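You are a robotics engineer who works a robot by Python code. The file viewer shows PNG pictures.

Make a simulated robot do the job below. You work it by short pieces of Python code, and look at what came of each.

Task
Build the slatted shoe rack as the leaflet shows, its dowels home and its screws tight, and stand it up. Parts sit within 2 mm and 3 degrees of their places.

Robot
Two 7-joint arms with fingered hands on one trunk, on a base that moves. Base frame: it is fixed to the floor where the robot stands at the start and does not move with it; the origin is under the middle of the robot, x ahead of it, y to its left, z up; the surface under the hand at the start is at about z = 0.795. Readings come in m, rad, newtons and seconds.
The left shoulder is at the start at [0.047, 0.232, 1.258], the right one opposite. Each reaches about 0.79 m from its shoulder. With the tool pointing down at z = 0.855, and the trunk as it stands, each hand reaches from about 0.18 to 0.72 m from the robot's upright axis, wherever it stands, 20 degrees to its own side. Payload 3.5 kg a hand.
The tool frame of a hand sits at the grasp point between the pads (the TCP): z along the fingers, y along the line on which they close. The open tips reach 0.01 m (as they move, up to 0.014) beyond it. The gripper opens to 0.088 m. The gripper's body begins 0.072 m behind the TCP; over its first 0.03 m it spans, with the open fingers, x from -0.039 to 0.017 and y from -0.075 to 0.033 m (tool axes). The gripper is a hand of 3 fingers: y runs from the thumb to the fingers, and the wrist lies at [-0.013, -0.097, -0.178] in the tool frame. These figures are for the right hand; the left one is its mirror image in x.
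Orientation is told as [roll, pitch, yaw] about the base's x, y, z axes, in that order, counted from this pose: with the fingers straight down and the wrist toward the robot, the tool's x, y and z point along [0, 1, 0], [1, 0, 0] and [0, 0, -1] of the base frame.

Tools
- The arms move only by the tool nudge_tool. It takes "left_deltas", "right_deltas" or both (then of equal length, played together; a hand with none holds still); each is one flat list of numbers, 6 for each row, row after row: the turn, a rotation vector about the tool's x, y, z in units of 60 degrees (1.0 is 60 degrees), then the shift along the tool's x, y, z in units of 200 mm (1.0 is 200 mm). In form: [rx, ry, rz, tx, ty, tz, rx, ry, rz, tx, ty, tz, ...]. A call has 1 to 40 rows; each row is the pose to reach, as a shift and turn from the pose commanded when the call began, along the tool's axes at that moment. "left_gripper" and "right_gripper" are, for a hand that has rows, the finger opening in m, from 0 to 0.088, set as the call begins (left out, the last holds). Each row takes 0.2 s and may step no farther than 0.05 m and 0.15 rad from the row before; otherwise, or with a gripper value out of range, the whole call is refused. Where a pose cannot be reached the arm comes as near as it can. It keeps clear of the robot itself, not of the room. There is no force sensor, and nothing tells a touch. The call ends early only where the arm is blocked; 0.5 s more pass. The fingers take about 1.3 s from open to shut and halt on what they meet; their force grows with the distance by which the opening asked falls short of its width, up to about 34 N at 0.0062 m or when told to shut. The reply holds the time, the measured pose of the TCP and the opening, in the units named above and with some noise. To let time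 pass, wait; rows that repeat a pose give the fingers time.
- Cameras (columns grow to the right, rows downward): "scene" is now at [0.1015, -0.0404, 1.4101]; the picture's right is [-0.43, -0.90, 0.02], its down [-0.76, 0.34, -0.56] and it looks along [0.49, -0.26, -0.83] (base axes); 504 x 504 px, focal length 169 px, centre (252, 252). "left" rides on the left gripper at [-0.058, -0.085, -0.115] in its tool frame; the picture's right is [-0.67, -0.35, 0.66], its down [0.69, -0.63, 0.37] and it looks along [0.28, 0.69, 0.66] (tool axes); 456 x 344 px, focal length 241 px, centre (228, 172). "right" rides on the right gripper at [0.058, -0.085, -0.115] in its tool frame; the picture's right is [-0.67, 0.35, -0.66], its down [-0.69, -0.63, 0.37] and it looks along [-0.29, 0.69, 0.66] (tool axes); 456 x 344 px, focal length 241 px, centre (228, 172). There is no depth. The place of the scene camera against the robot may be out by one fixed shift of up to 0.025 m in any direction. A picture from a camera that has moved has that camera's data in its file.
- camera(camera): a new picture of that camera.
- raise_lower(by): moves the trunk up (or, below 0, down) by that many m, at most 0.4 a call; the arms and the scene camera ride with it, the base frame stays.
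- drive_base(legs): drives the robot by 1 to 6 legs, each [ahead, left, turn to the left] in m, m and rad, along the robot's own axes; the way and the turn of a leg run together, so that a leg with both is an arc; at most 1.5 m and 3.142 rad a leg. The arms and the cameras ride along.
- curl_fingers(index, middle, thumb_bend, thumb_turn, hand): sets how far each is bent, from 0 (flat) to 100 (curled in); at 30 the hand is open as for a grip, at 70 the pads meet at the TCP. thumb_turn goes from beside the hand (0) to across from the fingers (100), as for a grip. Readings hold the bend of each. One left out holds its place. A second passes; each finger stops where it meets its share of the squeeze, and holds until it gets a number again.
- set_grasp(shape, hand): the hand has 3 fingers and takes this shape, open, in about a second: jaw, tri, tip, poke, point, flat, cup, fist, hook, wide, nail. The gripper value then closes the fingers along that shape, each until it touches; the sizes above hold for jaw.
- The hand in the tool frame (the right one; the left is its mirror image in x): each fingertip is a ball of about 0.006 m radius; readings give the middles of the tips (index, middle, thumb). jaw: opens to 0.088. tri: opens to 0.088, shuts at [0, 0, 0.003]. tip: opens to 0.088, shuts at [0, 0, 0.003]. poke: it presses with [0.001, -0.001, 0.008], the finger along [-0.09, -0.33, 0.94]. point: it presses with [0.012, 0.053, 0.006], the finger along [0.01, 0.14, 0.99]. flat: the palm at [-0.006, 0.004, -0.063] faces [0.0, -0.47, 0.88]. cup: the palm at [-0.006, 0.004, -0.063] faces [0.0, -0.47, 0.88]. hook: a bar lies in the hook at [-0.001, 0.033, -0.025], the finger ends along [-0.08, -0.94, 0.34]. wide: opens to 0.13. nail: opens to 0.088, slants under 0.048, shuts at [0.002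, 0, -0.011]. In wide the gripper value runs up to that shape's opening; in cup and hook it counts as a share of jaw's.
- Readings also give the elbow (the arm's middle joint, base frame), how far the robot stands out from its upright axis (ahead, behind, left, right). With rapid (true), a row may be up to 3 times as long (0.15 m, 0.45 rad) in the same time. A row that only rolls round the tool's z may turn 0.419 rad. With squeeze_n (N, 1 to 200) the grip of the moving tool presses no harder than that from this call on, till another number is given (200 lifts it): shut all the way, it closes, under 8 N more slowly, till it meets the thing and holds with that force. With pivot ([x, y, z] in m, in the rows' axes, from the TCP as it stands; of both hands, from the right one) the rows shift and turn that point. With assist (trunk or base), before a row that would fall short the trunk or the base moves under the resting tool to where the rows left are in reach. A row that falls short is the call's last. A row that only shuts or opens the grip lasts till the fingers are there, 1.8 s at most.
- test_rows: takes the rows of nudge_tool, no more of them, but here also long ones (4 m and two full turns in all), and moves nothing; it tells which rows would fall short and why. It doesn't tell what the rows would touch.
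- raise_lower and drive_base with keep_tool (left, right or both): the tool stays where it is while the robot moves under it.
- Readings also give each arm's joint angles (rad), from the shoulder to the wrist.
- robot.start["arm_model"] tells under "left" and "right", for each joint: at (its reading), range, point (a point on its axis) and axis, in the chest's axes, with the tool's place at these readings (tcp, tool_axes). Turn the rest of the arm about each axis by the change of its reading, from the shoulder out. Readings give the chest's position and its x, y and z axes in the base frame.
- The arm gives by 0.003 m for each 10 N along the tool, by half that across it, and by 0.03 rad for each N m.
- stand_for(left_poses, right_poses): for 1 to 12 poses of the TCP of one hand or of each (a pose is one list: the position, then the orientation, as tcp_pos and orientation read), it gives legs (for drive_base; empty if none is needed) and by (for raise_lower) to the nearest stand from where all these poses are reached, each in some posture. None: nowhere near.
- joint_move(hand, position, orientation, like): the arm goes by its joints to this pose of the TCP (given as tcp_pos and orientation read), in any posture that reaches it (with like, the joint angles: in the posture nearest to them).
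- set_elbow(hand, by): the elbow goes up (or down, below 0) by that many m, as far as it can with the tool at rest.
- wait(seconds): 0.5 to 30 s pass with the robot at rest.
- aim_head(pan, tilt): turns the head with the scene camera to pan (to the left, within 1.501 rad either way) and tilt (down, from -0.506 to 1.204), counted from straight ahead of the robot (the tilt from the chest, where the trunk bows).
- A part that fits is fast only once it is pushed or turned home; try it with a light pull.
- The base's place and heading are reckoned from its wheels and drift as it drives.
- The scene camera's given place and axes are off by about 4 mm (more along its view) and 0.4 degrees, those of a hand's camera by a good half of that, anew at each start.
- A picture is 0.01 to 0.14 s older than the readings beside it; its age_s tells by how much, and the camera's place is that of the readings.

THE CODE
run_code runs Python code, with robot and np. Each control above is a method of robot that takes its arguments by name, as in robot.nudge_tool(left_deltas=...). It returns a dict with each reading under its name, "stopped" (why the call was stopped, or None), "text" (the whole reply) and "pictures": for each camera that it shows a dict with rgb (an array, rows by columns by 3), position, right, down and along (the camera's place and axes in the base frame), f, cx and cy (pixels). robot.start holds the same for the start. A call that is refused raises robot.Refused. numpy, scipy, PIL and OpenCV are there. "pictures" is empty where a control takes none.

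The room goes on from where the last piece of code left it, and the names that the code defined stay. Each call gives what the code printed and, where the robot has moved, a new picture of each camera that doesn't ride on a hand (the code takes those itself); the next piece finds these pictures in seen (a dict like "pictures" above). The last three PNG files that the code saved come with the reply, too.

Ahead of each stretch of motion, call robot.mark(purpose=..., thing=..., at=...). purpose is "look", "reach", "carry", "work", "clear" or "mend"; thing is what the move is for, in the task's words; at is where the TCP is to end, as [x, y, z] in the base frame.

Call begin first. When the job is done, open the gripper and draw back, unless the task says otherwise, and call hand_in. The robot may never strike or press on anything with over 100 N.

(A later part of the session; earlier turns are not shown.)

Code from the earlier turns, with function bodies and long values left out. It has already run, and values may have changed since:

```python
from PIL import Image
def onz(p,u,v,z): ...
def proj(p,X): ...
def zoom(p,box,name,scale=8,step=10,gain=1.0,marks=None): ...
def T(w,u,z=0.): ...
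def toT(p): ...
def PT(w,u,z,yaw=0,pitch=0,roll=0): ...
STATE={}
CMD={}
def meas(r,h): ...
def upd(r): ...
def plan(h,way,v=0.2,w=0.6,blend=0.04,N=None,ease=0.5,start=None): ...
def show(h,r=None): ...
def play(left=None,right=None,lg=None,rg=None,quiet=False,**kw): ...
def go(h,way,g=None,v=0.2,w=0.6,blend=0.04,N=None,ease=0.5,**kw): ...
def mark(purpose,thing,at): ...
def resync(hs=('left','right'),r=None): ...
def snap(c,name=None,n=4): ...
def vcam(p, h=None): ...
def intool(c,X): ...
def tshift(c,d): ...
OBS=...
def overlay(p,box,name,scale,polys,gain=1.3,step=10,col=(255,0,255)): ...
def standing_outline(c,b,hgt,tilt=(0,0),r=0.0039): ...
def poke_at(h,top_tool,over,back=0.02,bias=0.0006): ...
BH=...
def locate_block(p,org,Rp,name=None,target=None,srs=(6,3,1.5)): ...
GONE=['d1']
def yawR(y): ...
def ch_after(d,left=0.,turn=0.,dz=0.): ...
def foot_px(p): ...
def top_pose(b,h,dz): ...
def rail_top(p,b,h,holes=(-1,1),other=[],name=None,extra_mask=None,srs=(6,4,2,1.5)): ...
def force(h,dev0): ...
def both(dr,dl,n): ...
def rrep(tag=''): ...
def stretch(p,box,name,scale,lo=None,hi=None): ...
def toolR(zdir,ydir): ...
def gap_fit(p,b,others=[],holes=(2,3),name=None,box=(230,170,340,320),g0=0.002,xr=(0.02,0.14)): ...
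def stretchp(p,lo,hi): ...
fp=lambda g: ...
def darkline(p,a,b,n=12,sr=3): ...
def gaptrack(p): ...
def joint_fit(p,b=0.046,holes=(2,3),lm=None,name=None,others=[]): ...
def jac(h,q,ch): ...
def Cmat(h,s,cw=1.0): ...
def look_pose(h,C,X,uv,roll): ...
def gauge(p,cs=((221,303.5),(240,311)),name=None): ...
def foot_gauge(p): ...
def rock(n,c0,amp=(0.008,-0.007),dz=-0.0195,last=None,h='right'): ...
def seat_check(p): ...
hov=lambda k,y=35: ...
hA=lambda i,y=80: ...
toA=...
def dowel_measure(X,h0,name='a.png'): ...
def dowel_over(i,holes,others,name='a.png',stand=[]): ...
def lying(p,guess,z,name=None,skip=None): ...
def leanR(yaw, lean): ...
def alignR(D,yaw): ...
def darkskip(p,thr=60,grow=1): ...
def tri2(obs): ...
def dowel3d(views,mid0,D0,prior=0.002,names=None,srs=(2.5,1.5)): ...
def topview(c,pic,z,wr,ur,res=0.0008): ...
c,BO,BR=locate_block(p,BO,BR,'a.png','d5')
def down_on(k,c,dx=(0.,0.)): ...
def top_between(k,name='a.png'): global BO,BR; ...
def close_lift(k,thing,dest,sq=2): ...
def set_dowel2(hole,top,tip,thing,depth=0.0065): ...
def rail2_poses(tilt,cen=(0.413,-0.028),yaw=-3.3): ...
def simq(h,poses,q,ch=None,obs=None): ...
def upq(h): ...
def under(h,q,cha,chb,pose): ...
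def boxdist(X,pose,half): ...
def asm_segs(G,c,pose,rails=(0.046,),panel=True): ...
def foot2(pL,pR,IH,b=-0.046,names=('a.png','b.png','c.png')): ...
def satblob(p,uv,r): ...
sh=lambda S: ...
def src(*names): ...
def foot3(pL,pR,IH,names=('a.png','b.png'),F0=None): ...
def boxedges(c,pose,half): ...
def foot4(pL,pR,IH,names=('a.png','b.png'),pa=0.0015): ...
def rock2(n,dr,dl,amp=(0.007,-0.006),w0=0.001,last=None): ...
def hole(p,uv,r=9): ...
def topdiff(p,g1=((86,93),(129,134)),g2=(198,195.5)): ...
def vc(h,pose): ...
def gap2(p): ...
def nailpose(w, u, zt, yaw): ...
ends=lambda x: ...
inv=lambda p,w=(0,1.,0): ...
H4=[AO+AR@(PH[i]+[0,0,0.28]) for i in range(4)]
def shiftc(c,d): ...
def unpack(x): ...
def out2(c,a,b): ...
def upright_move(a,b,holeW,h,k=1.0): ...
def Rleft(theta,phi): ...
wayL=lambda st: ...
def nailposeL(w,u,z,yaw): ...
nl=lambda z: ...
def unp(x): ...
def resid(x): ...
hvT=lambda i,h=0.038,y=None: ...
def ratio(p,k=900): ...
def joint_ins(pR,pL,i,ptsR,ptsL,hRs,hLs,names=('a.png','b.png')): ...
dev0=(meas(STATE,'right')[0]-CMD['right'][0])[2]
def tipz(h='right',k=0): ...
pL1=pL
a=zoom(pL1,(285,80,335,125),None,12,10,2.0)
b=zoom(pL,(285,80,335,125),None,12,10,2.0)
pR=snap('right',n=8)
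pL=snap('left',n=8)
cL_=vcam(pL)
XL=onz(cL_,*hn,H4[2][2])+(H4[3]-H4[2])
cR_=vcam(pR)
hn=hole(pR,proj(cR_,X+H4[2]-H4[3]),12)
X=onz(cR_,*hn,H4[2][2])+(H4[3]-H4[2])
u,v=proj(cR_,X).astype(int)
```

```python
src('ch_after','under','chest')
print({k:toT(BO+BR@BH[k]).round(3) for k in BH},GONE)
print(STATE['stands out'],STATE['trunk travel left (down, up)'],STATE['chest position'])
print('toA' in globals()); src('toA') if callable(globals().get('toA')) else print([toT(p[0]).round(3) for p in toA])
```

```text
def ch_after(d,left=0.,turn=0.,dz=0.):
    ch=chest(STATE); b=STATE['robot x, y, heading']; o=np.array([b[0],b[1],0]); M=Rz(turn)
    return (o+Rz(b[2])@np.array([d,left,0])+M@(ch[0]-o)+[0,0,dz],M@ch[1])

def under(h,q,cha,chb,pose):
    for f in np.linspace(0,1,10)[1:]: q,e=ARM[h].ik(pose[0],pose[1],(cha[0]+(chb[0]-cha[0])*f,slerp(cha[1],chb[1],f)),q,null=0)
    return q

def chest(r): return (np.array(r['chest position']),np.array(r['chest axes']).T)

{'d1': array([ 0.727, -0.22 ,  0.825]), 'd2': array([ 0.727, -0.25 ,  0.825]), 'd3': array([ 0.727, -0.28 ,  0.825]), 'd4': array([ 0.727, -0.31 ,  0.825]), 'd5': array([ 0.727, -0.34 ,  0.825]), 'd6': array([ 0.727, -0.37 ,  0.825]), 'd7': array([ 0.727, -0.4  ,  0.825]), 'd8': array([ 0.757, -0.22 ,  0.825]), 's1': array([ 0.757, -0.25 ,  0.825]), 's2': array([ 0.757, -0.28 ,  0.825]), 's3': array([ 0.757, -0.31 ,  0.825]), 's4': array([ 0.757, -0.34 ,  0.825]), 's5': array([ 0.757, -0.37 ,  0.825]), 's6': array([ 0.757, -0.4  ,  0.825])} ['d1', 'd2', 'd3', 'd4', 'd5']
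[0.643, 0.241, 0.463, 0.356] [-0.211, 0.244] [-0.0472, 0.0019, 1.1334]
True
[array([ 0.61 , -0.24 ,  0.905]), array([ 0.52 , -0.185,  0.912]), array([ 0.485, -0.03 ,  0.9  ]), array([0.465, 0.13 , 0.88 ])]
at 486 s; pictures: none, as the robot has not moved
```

```python
OBS['r2top']=(H4[2]+[0,0,0.004],H4[3]+[0,0,0.004],0.012)
obT={k:OBS[k] for k in('yellow','orange','rail1','rail1b','rail2','rail2b','r2top')}
qr=np.array(STATE['right_joint angles'])
def wayBlock(k,y=35): return [PT(0.50,0.04,1.14,55),PT(0.56,-0.15,1.06,40),(BO+BR@BH[k]+T(-0.05,0.035,0.10),yawR(y)),hov(k,y)]
def wayTop(k,i,y0=35): return [(BO+BR@BH[k]+T(-0.05,0.035,0.11),yawR(y0)),PT(0.56,-0.14,1.07,35),(H4[i]+T(0.01,-0.09,0.05),yawR(50)),hvT(i)]
for d,l in((0.12,0),(0.12,-0.05),(0.10,-0.08),(0.14,-0.04)):
    ch=ch_after(d,l); print('--',d,l); sh_=T(0,0,0)+np.array([d,l,0]); st=(CMD['right'][0]+sh_,CMD['right'][1]); q=qr.copy()
    for k,i in(('d7',2),('d6',1),('d8',0)):
        ps=plan('right',wayBlock(k)+[(BO+BR@BH[k]+[0,0,0.009],yawR(35))],v=0.22,start=st); q,w_,e_=simq('right',ps,q,ch,obT); print(k,len(ps),q.round(2),{a:b for a,b in w_.items() if a in('e','m','yellow','orange','leaf','body')},e_)
        st=ps[-1]; ps=plan('right',wayTop(k,i)+[hvT(i,0.0)],v=0.2,start=st); q,w_,e_=simq('right',ps,q,ch,obT); print('  top',i,len(ps),q.round(2),{a:b for a,b in w_.items() if a in('e','m','yellow','orange','leaf','body')},e_); st=hvT(i)
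```

```text
-- 0.12 0
d7 21 [ 1.03  1.44 -1.4   0.88  2.84 -0.85 -0.9 ] {'e': 0.0, 'm': 0.02, 'yellow': 0.1, 'orange': 0.041, 'leaf': 0.051, 'body': 0.178} [ 0.4  -0.41  1.12]
  top 2 22 [ 1.89  0.8  -1.17  1.94  1.85 -1.4   1.21] {'e': 0.0, 'm': 0.037, 'yellow': 0.108, 'orange': 0.048, 'leaf': 0.048, 'body': 0.157} [ 0.48 -0.18  1.24]
d6 20 [ 0.99  1.46 -1.29  1.02  2.65 -0.77 -0.76] {'e': 0.0, 'm': 0.217, 'yellow': 0.104, 'orange': 0.04, 'leaf': 0.042, 'body': 0.173} [ 0.39 -0.41  1.12]
  top 1 23 [ 1.92  0.75 -1.13  2.09  1.84 -1.5   1.45] {'e': 0.0, 'm': 0.15, 'yellow': 0.11, 'orange': 0.045, 'leaf': 0.043, 'body': 0.105} [ 0.48 -0.17  1.24]
d8 19 [ 1.01  1.25 -1.05  1.19  1.91 -0.77 -0.08] {'e': 0.0, 'm': 0.29, 'yellow': 0.061, 'orange': 0.006, 'leaf': -0.017, 'body': 0.12} [ 0.42 -0.38  1.09]
  top 0 21 [ 1.9   0.69 -1.06  2.15  1.85 -1.62  1.6 ] {'e': 0.0, 'm': 0.098, 'yellow': 0.067, 'orange': 0.011, 'leaf': -0.007, 'body': 0.076} [ 0.48 -0.15  1.23]
-- 0.12 -0.05
d7 20 [ 1.25  1.52 -1.73  1.18  2.84 -0.6  -0.9 ] {'e': 0.0, 'm': 0.02, 'yellow': 0.127, 'orange': 0.078, 'leaf': 0.05, 'body': 0.171} [ 0.41 -0.46  1.16]
  top 2 22 [ 2.19  0.7  -1.51  1.82  1.88 -1.08  1.16] {'e': 0.0, 'm': 0.047, 'yellow': 0.134, 'orange': 0.084, 'leaf': 0.048, 'body': 0.157} [ 0.47 -0.19  1.31]
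d6 20 [ 1.28  1.52 -1.72  1.27  2.68 -0.52 -0.75] {'e': 0.0, 'm': 0.184, 'yellow': 0.127, 'orange': 0.08, 'leaf': 0.042, 'body': 0.17} [ 0.41 -0.46  1.16]
  top 1 23 [ 2.3   0.67 -1.52  1.96  1.84 -1.07  1.38] {'e': 0.0, 'm': 0.162, 'yellow': 0.133, 'orange': 0.085, 'leaf': 0.043, 'body': 0.105} [ 0.45 -0.18  1.33]
d8 19 [ 1.41  1.28 -1.69  1.34  1.96 -0.47  0.06] {'e': 0.0, 'm': 0.239, 'yellow': 0.107, 'orange': 0.062, 'leaf': -0.017, 'body': 0.12} [ 0.46 -0.4   1.15]
  top 0 21 [ 2.33  0.64 -1.5   2.01  1.83 -1.1   1.5 ] {'e': 0.0, 'm': 0.122, 'yellow': 0.111, 'orange': 0.067, 'leaf': -0.007, 'body': 0.076} [ 0.44 -0.17  1.34]
-- 0.1 -0.08
d7 19 [ 1.39  1.47 -1.89  1.21  2.83 -0.52 -0.85] {'e': 0.0, 'm': 0.028, 'yellow': 0.127, 'orange': 0.089, 'leaf': 0.049, 'body': 0.189} [ 0.41 -0.48  1.17]
  top 2 22 [ 2.43  0.57 -1.82  1.65  2.08 -0.78  0.94] {'e': 0.0, 'm': 0.056, 'yellow': 0.134, 'orange': 0.095, 'leaf': 0.048, 'body': 0.177} [ 0.41 -0.18  1.35]
d6 20 [ 1.44  1.45 -1.91  1.29  2.69 -0.44 -0.72] {'e': 0.0, 'm': 0.172, 'yellow': 0.127, 'orange': 0.09, 'leaf': 0.042, 'body': 0.188} [ 0.42 -0.47  1.17]
  top 1 23 [ 2.61  0.52 -1.89  1.8   2.06 -0.66  1.11] {'e': 0.0, 'm': 0.042, 'yellow': 0.133, 'orange': 0.095, 'leaf': 0.043, 'body': 0.124} [ 0.37 -0.17  1.39]
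d8 19 [ 1.6   1.17 -1.98  1.29  2.1  -0.36  0.02] {'e': 0.0, 'm': 0.262, 'yellow': 0.122, 'orange': 0.077, 'leaf': -0.017, 'body': 0.141} [ 0.47 -0.4   1.17]
  top 0 21 [ 2.69  0.49 -1.9   1.86  2.04 -0.62  1.2 ] {'e': 0.0, 'm': 0.069, 'yellow': 0.127, 'orange': 0.083, 'leaf': -0.007, 'body': 0.095} [ 0.35 -0.16  1.4 ]
-- 0.14 -0.04
d7 20 [ 1.18  1.58 -1.66  1.22  2.84 -0.6  -0.93] {'e': 0.0, 'm': 0.02, 'yellow': 0.127, 'orange': 0.077, 'leaf': 0.048, 'body': 0.152} [ 0.41 -0.45  1.16]
  top 2 22 [ 2.06  0.72 -1.33  1.91  1.83 -1.26  1.28] {'e': 0.0, 'm': 0.047, 'yellow': 0.132, 'orange': 0.083, 'leaf': 0.048, 'body': 0.138} [ 0.5  -0.18  1.28]
d6 20 [ 1.17  1.58 -1.6   1.32  2.64 -0.53 -0.75] {'e': 0.0, 'm': 0.174, 'yellow': 0.127, 'orange': 0.077, 'leaf': 0.042, 'body': 0.152} [ 0.41 -0.45  1.16]
  top 1 23 [ 2.13  0.67 -1.31  2.04  1.82 -1.32  1.51] {'e': 0.0, 'm': 0.091, 'yellow': 0.131, 'orange': 0.082, 'leaf': 0.043, 'body': 0.086} [ 0.49 -0.17  1.29]
d8 19 [ 1.23  1.35 -1.44  1.42  1.81 -0.55  0.14] {'e': 0.0, 'm': 0.179, 'yellow': 0.097, 'orange': 0.049, 'leaf': -0.017, 'body': 0.101} [ 0.46 -0.41  1.13]
  top 0 21 [ 2.13  0.62 -1.25  2.09  1.82 -1.41  1.65] {'e': 0.0, 'm': 0.053, 'yellow': 0.1, 'orange': 0.053, 'leaf': -0.007, 'body': 0.058} [ 0.49 -0.15  1.29]
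at 486 s; pictures: none, as the robot has not moved
```

```python
mark('reach','dowel (next one in the block)',hov('d7')[0])
upd(robot.drive_base(legs=[[0.12,-0.04,0]],keep_tool='left')); resync(); show('left'); show('right'); print(STATE['robot x, y, heading'],STATE['stopped'])
qr=np.array(STATE['right_joint angles'])
YK={'d7':20,'d6':25,'d8':35}
def wayBlock(k,first): y=YK[k]; return first+[PT(0.57,-0.22,1.06,35),(BO+BR@BH[k]+T(-0.05,0.0 if k!='d8' else -0.015,0.10),yawR(y)),hov(k,y)]
ps=plan('right',wayBlock('d7',[PT(0.57,0.0,1.14,50)]),v=0.23); print(len(ps),simq('right',ps,qr,None,obT))
```

```text
left t=488.6 T [0.4658 0.2858 1.1346] rpy [ -0.1   0.  -20.1] dev mm [0. 0. 0.] deg [0. 0. 0.] grip 0.0236 elb [0.14 0.49 1.28] q [ 2.07  1.48 -1.46  2.01  2.17 -1.23  0.72] 
right t=488.6 T [0.6075 0.1641 1.1341] rpy [-0.1  0.2 65.1] dev mm [0. 0. 0.] deg [0. 0. 0.] grip 0.012 elb [ 0.46 -0.2   1.3 ] q [ 2.19  0.75 -1.64  1.32  2.31 -1.08  0.45] 
[0.0474, -0.0373, -0.002] None
19 (array([ 1.58462491,  1.56824768, -2.11761682,  1.30851499,  2.66157659,
       -0.37898543, -0.53839202]), {'e': 0.0, 'm': 0.201, 'yellow': 0.134, 'orange': 0.099, 'rail1': 0.204, 'rail1b': 0.181, 'rail2': 0.138, 'rail2b': 0.105, 'r2top': 0.102, 'leaf': 0.081, 'body': 0.221}, array([ 0.4 , -0.45,  1.2 ]))
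at 489 s; pictures: scene
```

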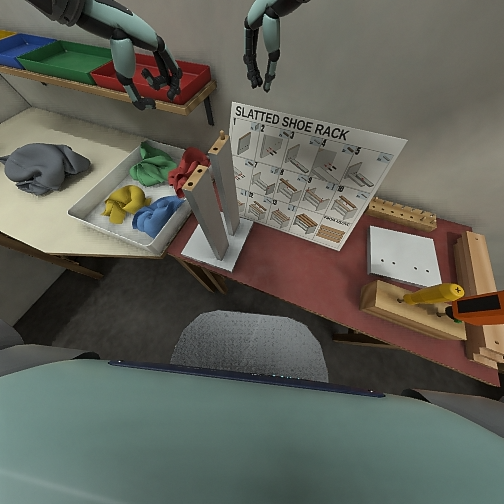

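```python
play(right=ps,rg=0.017)
p=snap('right'); c,BO,BR=locate_block(p,BO,BR,'a.png','d7'); print(toT(BO))
```

```text
right t=493.4 T [ 0.7264 -0.4011  0.8593] rpy [ 0.2  0.2 20. ] dev mm [-0.6 -1.5  0.7] deg [0.08 0.27 0.04] grip 0.015 elb [ 0.39 -0.46  1.19] q [ 1.52  1.61 -1.98  1.34  2.49 -0.41 -0.39] 
 fit [ 0.7258 -0.2209  0.8235] yaw 0.17 sd mm [0.19 0.13 0.24] blobs [[0.1, -0.1], [0.0, -0.2], [0.1, 0.0], [0.2, 0.1], [0.2, 0.0]] edges [(16, 0.2), (16, 0.3), (23, -1.0), (24, -0.0)]
[ 0.72583319 -0.22086917  0.82348661]
at 493 s; pictures: scene, a.png
```

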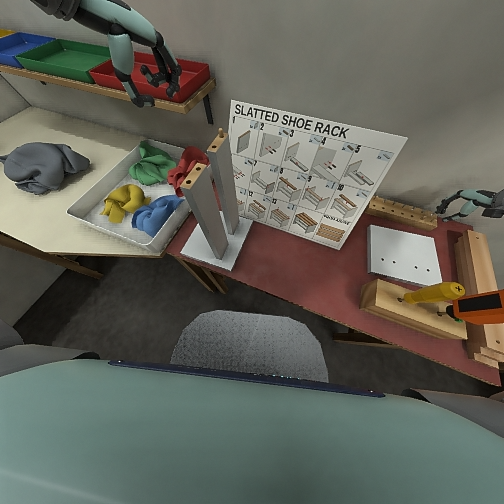

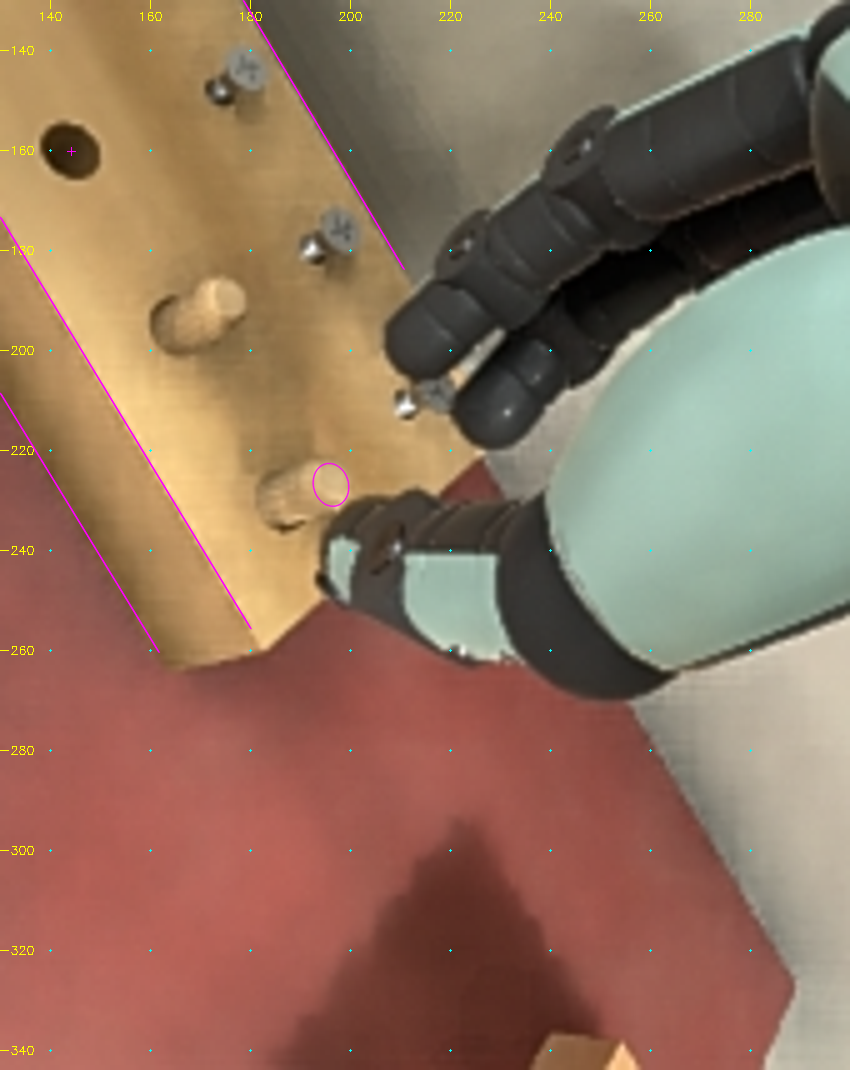

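```python
down_on('d7',c); top=top_between('d7'); print(STATE['right_fingertips'])
```

```text
right t=494.7 T [ 0.7263 -0.4005  0.8333] rpy [ 0.1  0.1 20. ] dev mm [-0.9 -0.7  1.3] deg [0.01 0.13 0.04] grip 0.0152 elb [ 0.4  -0.46  1.18] q [ 1.4   1.56 -1.92  1.3   2.54 -0.37 -0.48] 
 fit [ 0.7244 -0.2216  0.825 ] yaw 0.11 sd mm [0.34 0.17 0.38] blobs [[-0.2, -1.2], [0.1, -0.7], [0.5, -0.0], [1.0, 0.6]] edges [(15, 0.2), (24, -0.2), (24, 0.0)]
hole [-0.4 -1.8  8.3] top [-0.1 -1.2 -3.9] 17 rms 1.11
[[0.0069, 0.0155, 0.0042], [-0.0066, 0.0139, 0.0027], [0.0002, -0.0149, 0.003]]
at 495 s; pictures: scene, a.png
```

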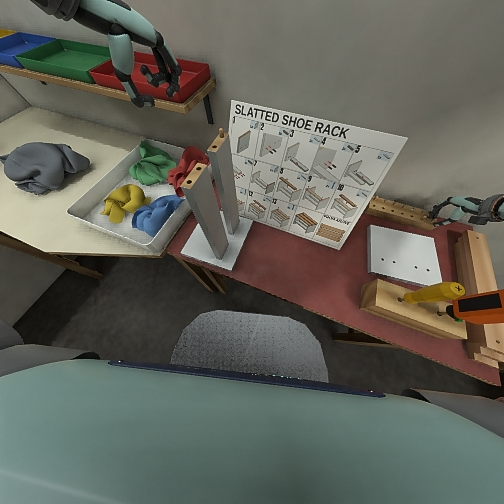

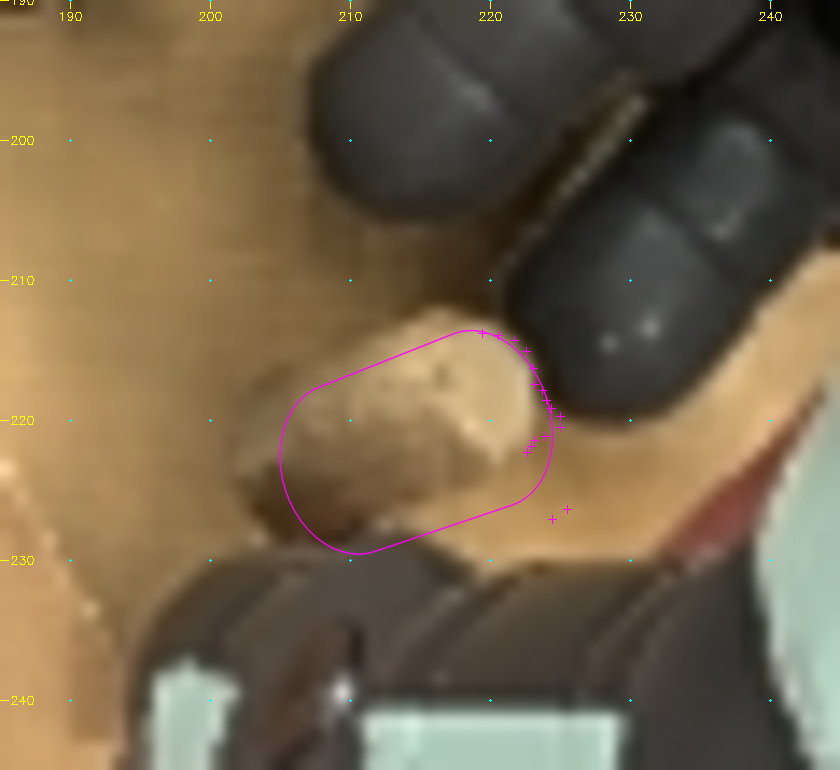

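```python
pk=close_lift('d7','dowel (to the far rail\'s near hole)',H4[2]+[0,0,0.021])
```

```text
right t=495.8 T [ 0.7263 -0.4004  0.8331] rpy [ 0.2  0.2 20. ] dev mm [-0.9 -0.6  1.1] deg [0.08 0.27 0.04] grip 0.0 elb [ 0.4  -0.46  1.18] q [ 1.4   1.56 -1.92  1.3   2.54 -0.37 -0.47] 
[[0.0064, 0.0048, 0.0042], [-0.0077, 0.0066, 0.0028], [0.0004, -0.0068, 0.0036]]
right t=497.6 T [ 0.7273 -0.3993  0.8671] rpy [ 0.1  0.2 20. ] dev mm [0.1 0.6 0.1] deg [-0.02  0.23  0.04] grip 0.0 elb [ 0.39 -0.46  1.19] q [ 1.52  1.62 -1.96  1.34  2.45 -0.44 -0.35] 
[[0.0064, 0.0048, 0.0042], [-0.0077, 0.0066, 0.0028], [0.0004, -0.0068, 0.0036]]
 dowel top [-0.0002  0.001  -0.0049] tip [-0.0001  0.0008  0.0251] n 5 rms 0.15
at 498 s; pictures: scene, a.png
```

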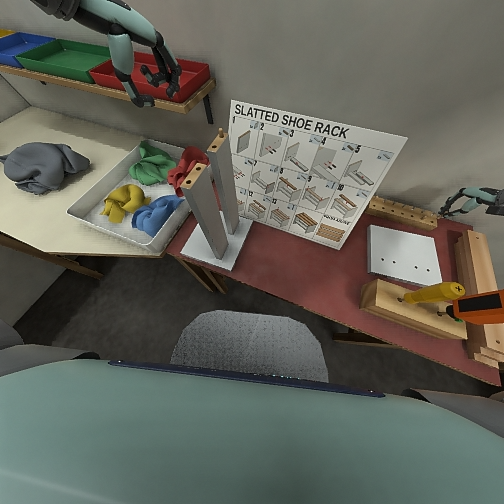

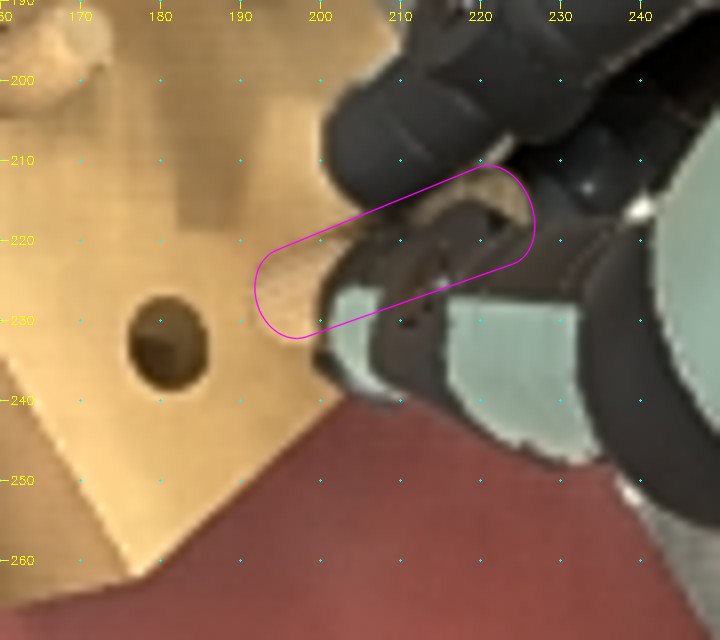

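```python
def wayTop(k,i): y=YK[k]; return [(BO+BR@BH[k]+T(-0.06,0.01 if k!='d8' else -0.015,0.11),yawR(y)),PT(0.56,-0.16,1.06,25),(H4[i]+T(0.01,-0.09,0.05),yawR(45)),hvT(i)]
ps=plan('right',wayTop('d7',2),v=0.2); r_=simq('right',ps,np.array(STATE['right_joint angles']),None,obT); print(len(ps),r_)
assert r_[1]['e']<0.002 and r_[1]['m']>0.08 and r_[0][4]>1
play(right=ps); print(STATE['right_fingertips'])
def look2(i,nR=12,nL=10):
    pR=snap('right',n=nR); pL=snap('left',n=nL); u,v=proj(vcam(pL),H4[i]).astype(int)
    a=zoom(ratio(pR),(175,205,230,245),None,11,10,1.0); b=zoom(pR,(175,205,230,245),None,11,10,1.8); Image.fromarray(np.hstack([a,b])).save('a.png')
    a=zoom(ratio(pL),(u-38,v-42,u+14,v+12),None,11,10,1.0); b=zoom(pL,(u-38,v-42,u+14,v+12),None,11,10,2.0); Image.fromarray(np.hstack([a,b])).save('b.png')
    zoom(pR,(60,130,260,280),'c.png',4,20,1.3,marks=[proj(vcam(pR),h) for h in H4])
    return pR,pL
pR,pL=look2(2)
```

```text
22 (array([ 2.26180015,  0.74048708, -1.49137753,  1.77124794,  2.02080019,
       -1.12386869,  1.07817321]), {'e': 0.0, 'm': 0.179, 'yellow': 0.127, 'orange': 0.102, 'rail1': 0.077, 'rail1b': 0.042, 'rail2': 0.02, 'rail2b': 0.031, 'r2top': 0.007, 'leaf': 0.061, 'body': 0.158}, array([ 0.45, -0.19,  1.32]))
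right t=503.1 T [0.4547 0.1871 1.1305] rpy [ 0.2 -0.2 65. ] dev mm [-0.4 -1.6 -0. ] deg [0.28 0.06 0.01] grip 0.0 elb [ 0.46 -0.19  1.31] q [ 2.2   0.74 -1.41  1.78  1.99 -1.2   1.12] 
[[0.0076, 0.004, 0.0027], [-0.0077, 0.0066, 0.0028], [0.0004, -0.0068, 0.0036]]
at 503 s; pictures: scene, a.png, b.png, c.png
```

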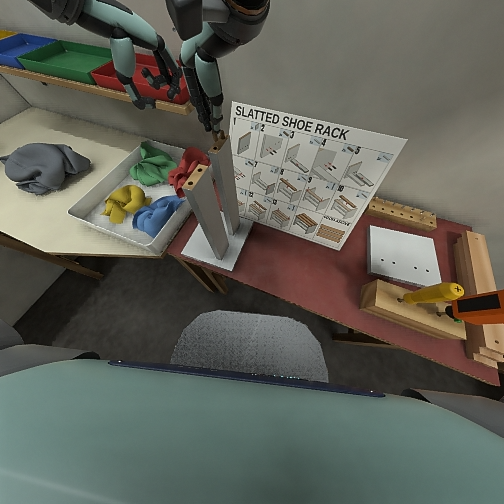

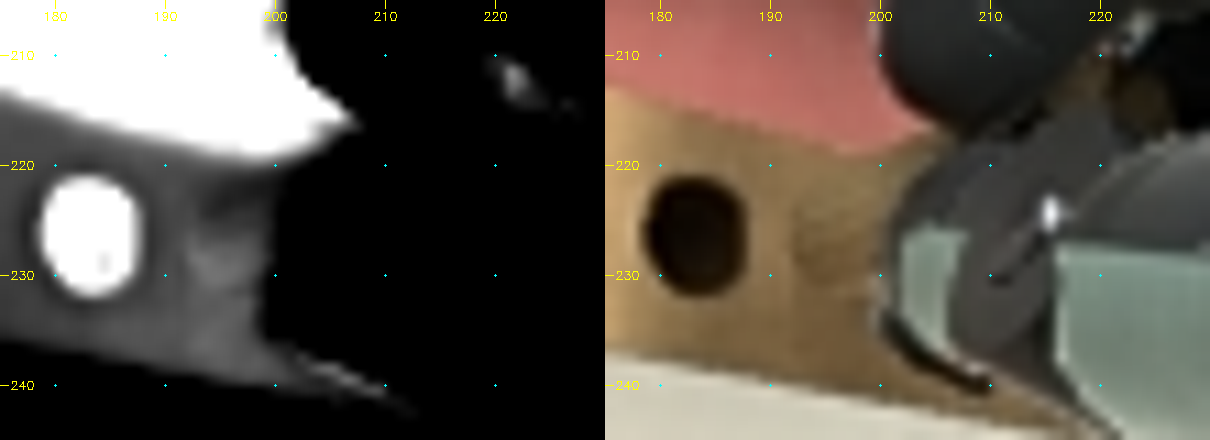

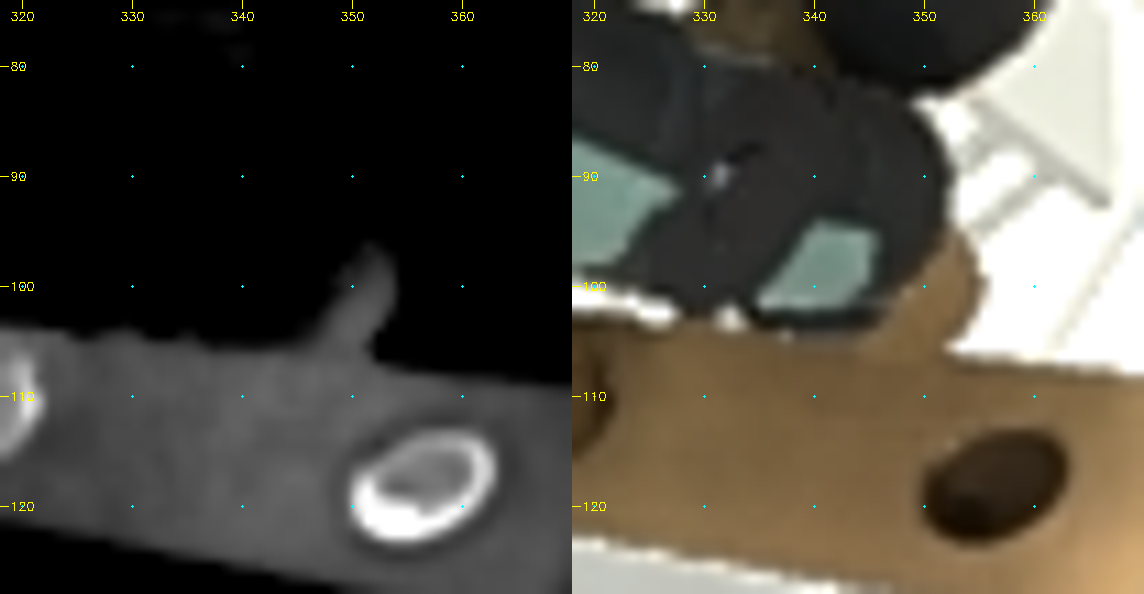

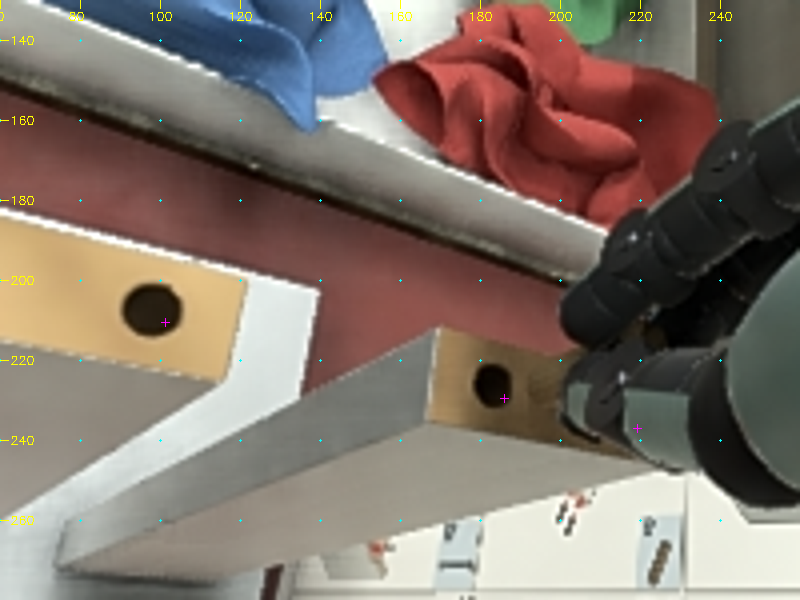

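```python
ptsR=np.array([[192.2,226.5],[193,230],[197,232.2],[193.5,222.7],[200.5,219],[205,216.9],[226.5,214.5],[224.5,211]])
ptsL=np.array([[352.6,94.5],[355,98],[355.3,101],[353.5,104],[351.5,106]])
top,tip,ht,dh=joint_ins(pR,pL,2,ptsR,ptsL,{2:hole(pR,(183,226.4),8),1:hole(pR,(98,207.5),12)},{2:hole(pL,(356.5,118),10)})
```

```text
top [ 0.3  1.4 -5.7] tip [ 0.1  0.  24.3] hole [ 2.9  1.9 38.3] hole-tip [ 2.8  1.9 14.1] cam off [-1.4  0.3 -0.5] dh [-2.2  1.5 -0.4] rms 0.66
at 503 s; pictures: a.png, b.png
```

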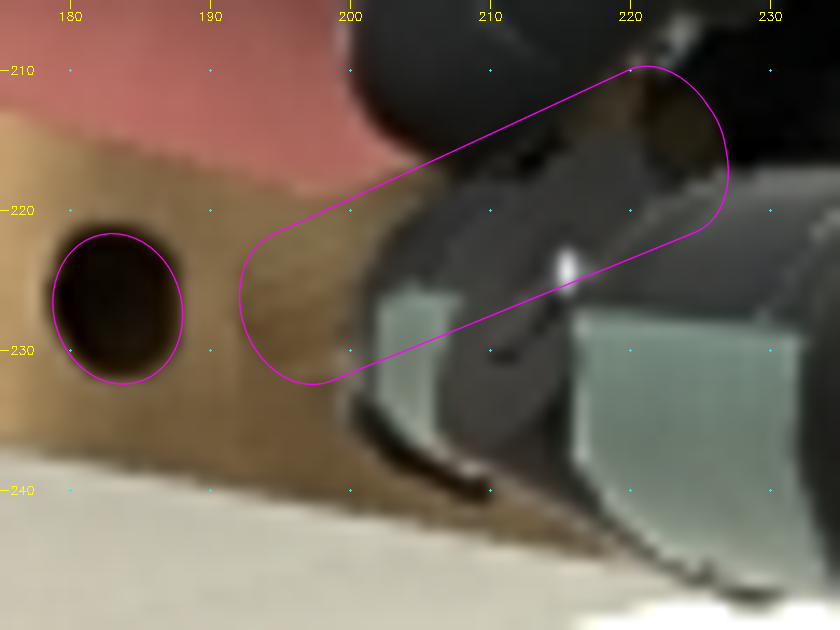

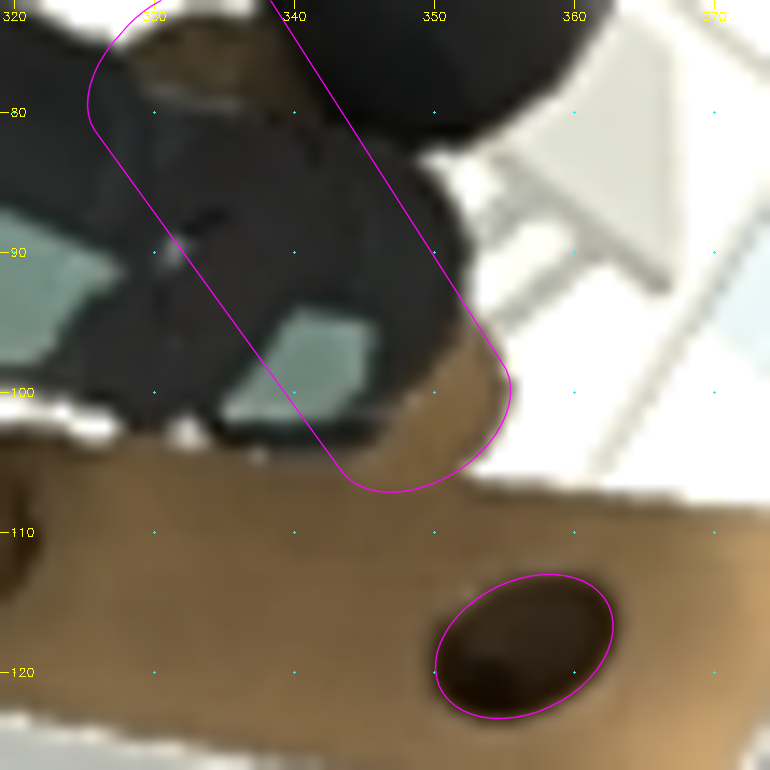

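```python
d=ht-tip; c0=CMD['right']; mark('work','dowel (into the far rail\'s near hole)',tshift(c0,d+[0,0,0.0065])[0])
go('right',[tshift(c0,d-[0,0,0.003])],N=2); print(STATE['right_fingertips'])
pR,pL=look2(2)
```

```text
right t=503.7 T [0.4541 0.1904 1.1192] rpy [ 0.2 -0.1 65. ] dev mm [ 0.8 -1.2 -0.3] deg [0.18 0.11 0.01] grip 0.0 elb [ 0.46 -0.19  1.31] q [ 2.19  0.73 -1.42  1.8   1.96 -1.18  1.14] 
[[0.0076, 0.004, 0.0027], [-0.0077, 0.0066, 0.0028], [0.0004, -0.0068, 0.0036]]
at 504 s; pictures: scene, a.png, b.png, c.png
```

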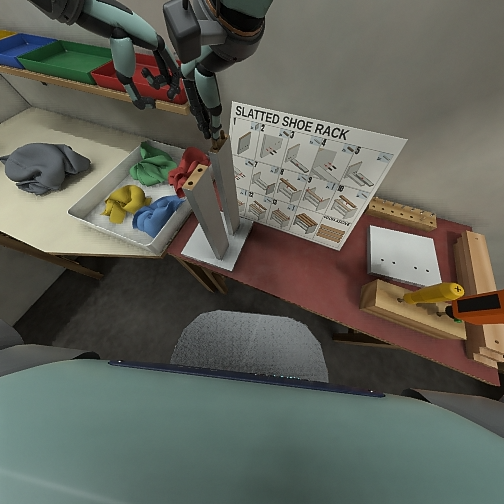

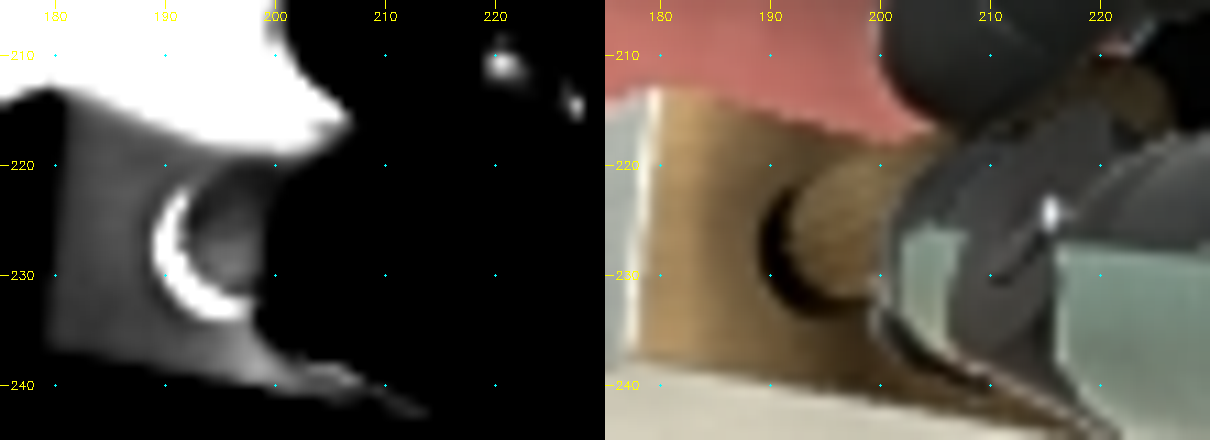

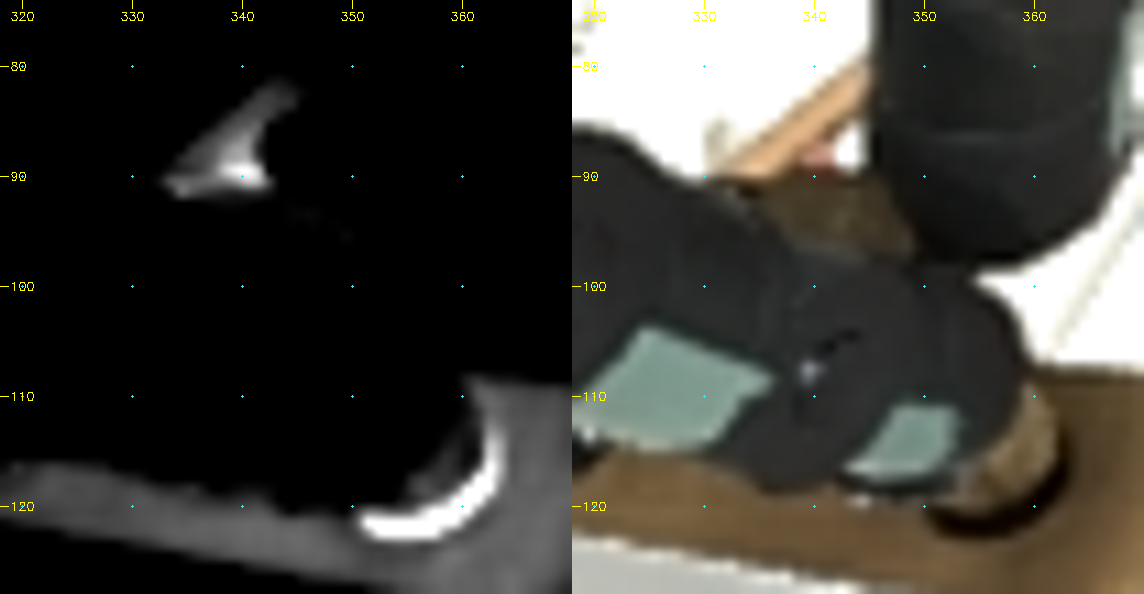

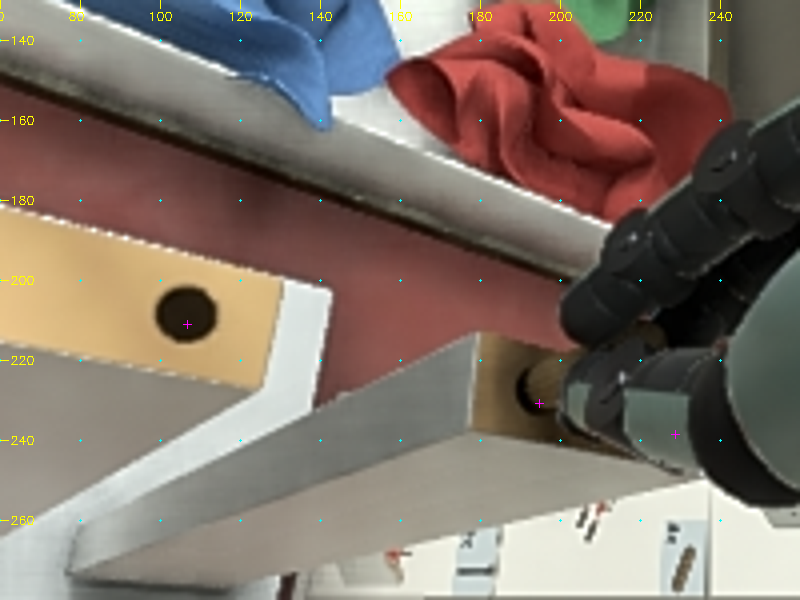

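```python
def push_in(h,dx=(0,0)):
    c0=CMD['right']; lean=(tip-top)[:2]*0.65
    b_=tshift(c0,(dx[0],dx[1],h+0.002)); e_=tshift(c0,(lean[0]+dx[0],lean[1]+dx[1],h+0.0068))
    play(right=plan('right',[b_,e_],v=0.014,ease=0.2,blend=0.001)); print(STATE['right_fingertips'])
def stand_check(i,j,uvj,hs=0.027):
    pR=snap('right',n=6); pL=snap('left',n=6); cR_=vcam(pR)
    X=H4[i]+dh
    if j is not None: hn=hole(pR,proj(cR_,H4[j]+dh),13); X=onz(cR_,*hn,H4[j][2]+dh[2])+(H4[i]-H4[j])
    overlay(pR,(175,195,240,245),'a.png',13,[standing_outline(cR_,X,hs)],gain=1.8); u,v=proj(vcam(pL),H4[i]).astype(int); zoom(pL,(u-38,v-42,u+14,v+12),'b.png',12,10,2.0)
    print('top in tool',(intool(cR_,X+[0,0,hs])*1e3).round(1)); return pR,pL,X
push_in(0.0028)
pR,pL,X=stand_check(2,1,None)
```

```text
right t=505.0 T [0.4526 0.189  1.1121] rpy [ 0.1 -0.2 65. ] dev mm [-0.4 -1.7  2.2] deg [ 0.23 -0.04  0.01] grip 0.0 elb [ 0.46 -0.19  1.3 ] q [ 2.18  0.73 -1.43  1.82  1.93 -1.17  1.15] 
[[0.0076, 0.004, 0.0027], [-0.0077, 0.0066, 0.0028], [0.0004, -0.0068, 0.0036]]
top in tool [-0.5  1.6 -7.1]
at 505 s; pictures: scene, a.png, b.png
```

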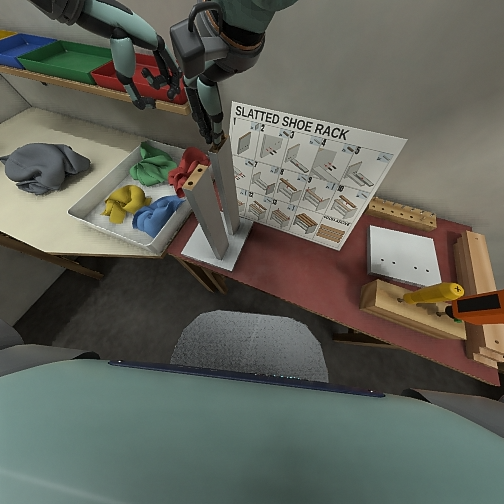

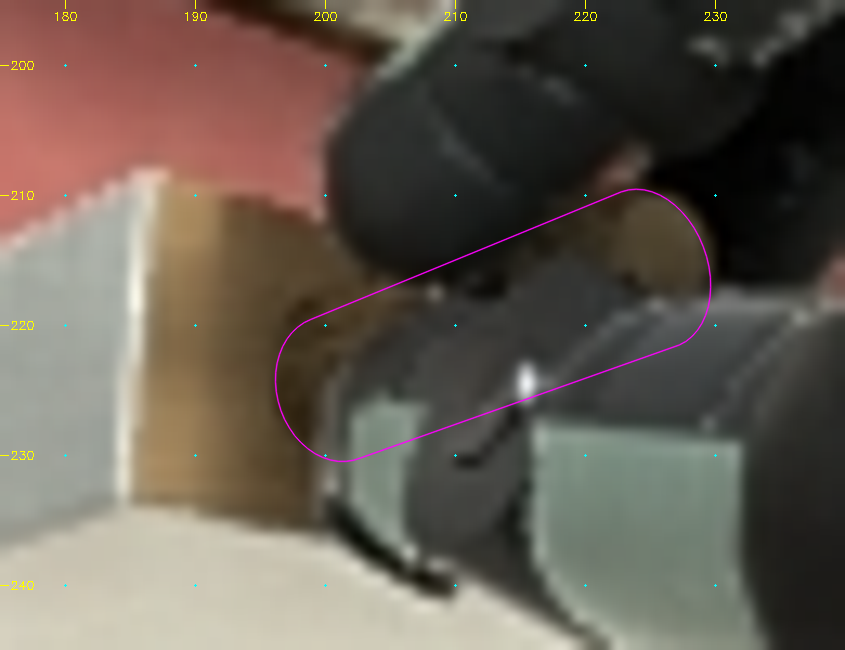

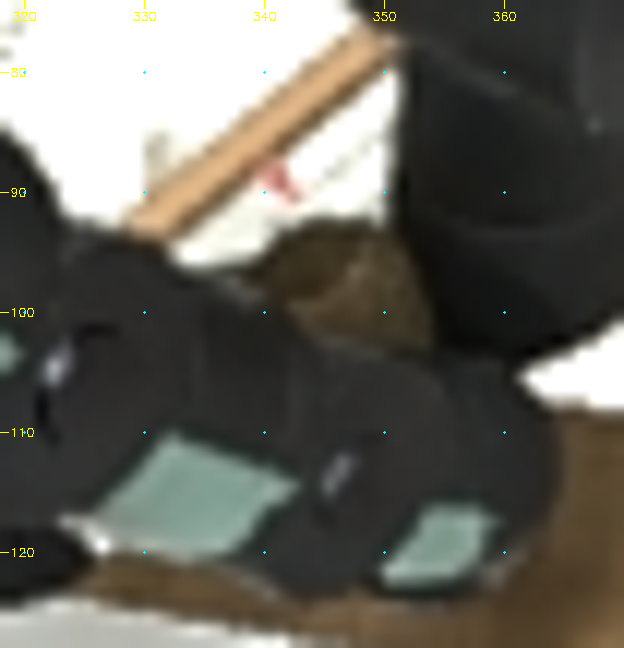

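```python
def release_rise(r=0.0225):
    c0=CMD['right']; play(right=[c0,c0]+plan('right',[tshift(c0,(0,0,-r))],v=0.06),rg=0.013)
release_rise(0.0225); print(STATE['right_fingertips'])
pR,pL,X=stand_check(2,1,None); topT=intool(vcam(pR),X+[0,0,0.027])
```

```text
right t=507.5 T [0.4516 0.1894 1.1326] rpy [ 0.2 -0.2 65. ] dev mm [-1.4 -1.3  0.2] deg [0.28 0.06 0.01] grip 0.0118 elb [ 0.46 -0.19  1.31] q [ 2.21  0.74 -1.41  1.78  2.   -1.2   1.12] 
[[0.0079, 0.012, 0.0032], [-0.0071, 0.012, 0.0027], [0.0, -0.0133, 0.0034]]
top in tool [-0.8  1.4 13.4]
at 507 s; pictures: scene, a.png, b.png
```

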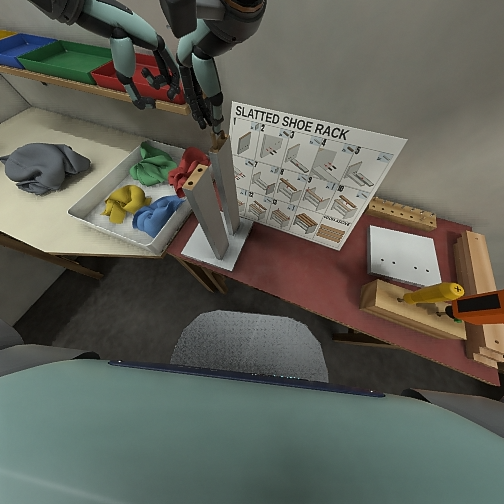

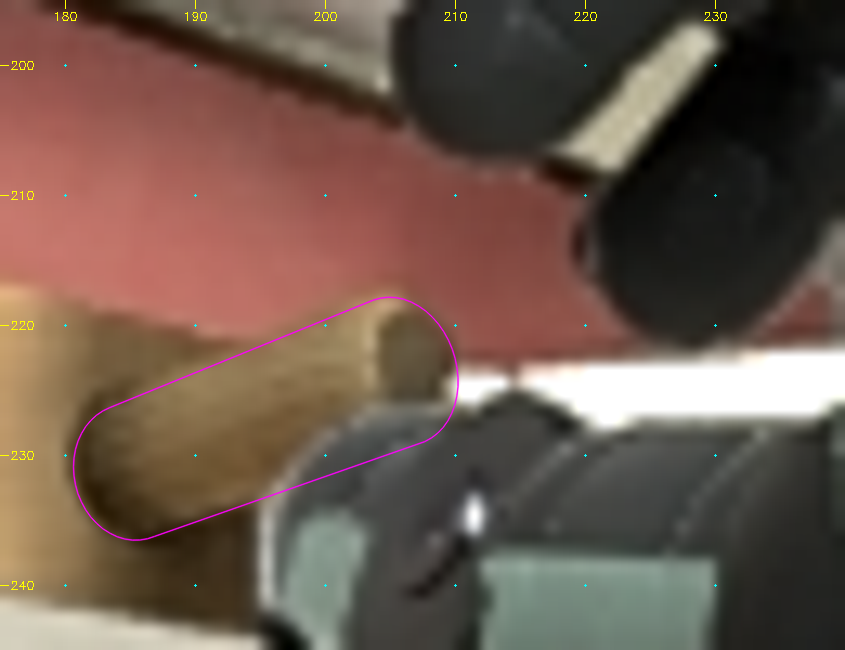

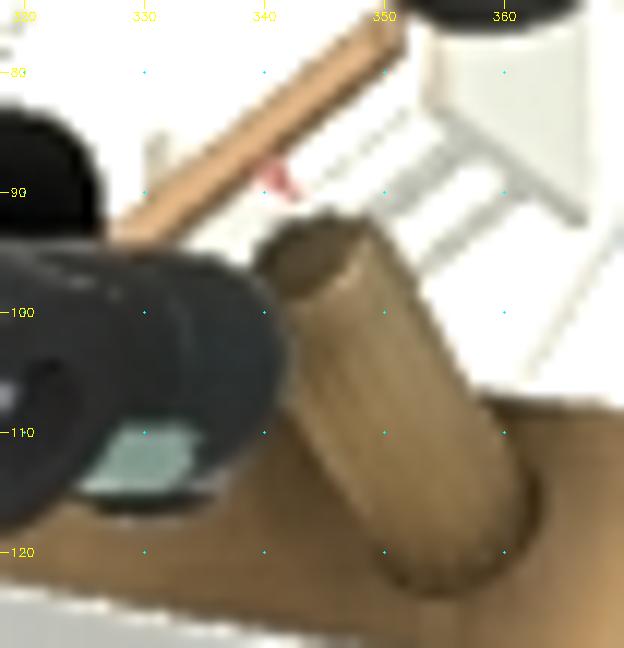

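```python
def press_home(topT,thing,X,over=0.032):
    global dev0
    mark('work',thing,X+[0,0,0.022]); dev0=(meas(STATE,'right')[0]-CMD['right'][0])[2]
    poke_at('right',topT,over,back=0); print('tip over rail top %.1f'%((tipz()[2]-X[2])*1e3))
    e=tshift(CMD['right'],(0,-0.012,-0.04)); mark('clear','dowel',e[0]); go('right',[tshift(CMD['right'],(0,0,-0.027)),e],v=0.1,blend=0.005)
def height_check(i,X):
    pR=snap('right',n=8); pL=snap('left',n=8); cL_=vcam(pL); cR_=vcam(pR); u,v=proj(cR_,X).astype(int)
    overlay(pR,(u-15,v-20,u+30,v+20),'a.png',16,[standing_outline(cR_,X,0.0125)],gain=1.6); u,v=proj(cL_,X).astype(int)
    overlay(pL,(u-25,v-28,u+15,v+12),'b.png',16,[standing_outline(cL_,X,0.0125)],gain=1.8); return pR,pL
press_home(topT+[0.0003,0.0002,0.0003],'dowel (press it home in the far rail)',X)
pR,pL=height_check(2,X)
```

```text
right t=509.9 T [0.4555 0.1778 1.1123] rpy [ 0.4 -1.7 64.9] dev mm [-1.  -0.4 16.8] deg [ 1.68 -0.34 -0.09] grip 0.0126 elb [ 0.46 -0.21  1.3 ] q [ 2.15  0.78 -1.42  1.86  1.9  -1.15  1.15] 
force ~55 N [0.0069, 0.0098, 0.0019]
tip over rail top 18.6
right t=511.5 T [0.4504 0.1669 1.137 ] rpy [ 0.1 -0.2 65. ] dev mm [-1.  -0.5  1.5] deg [ 0.23 -0.05 -0.04] grip 0.0125 elb [ 0.46 -0.21  1.31] q [ 2.2   0.81 -1.4   1.86  2.01 -1.21  1.13]
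at 512 s; pictures: scene, a.png, b.png
```

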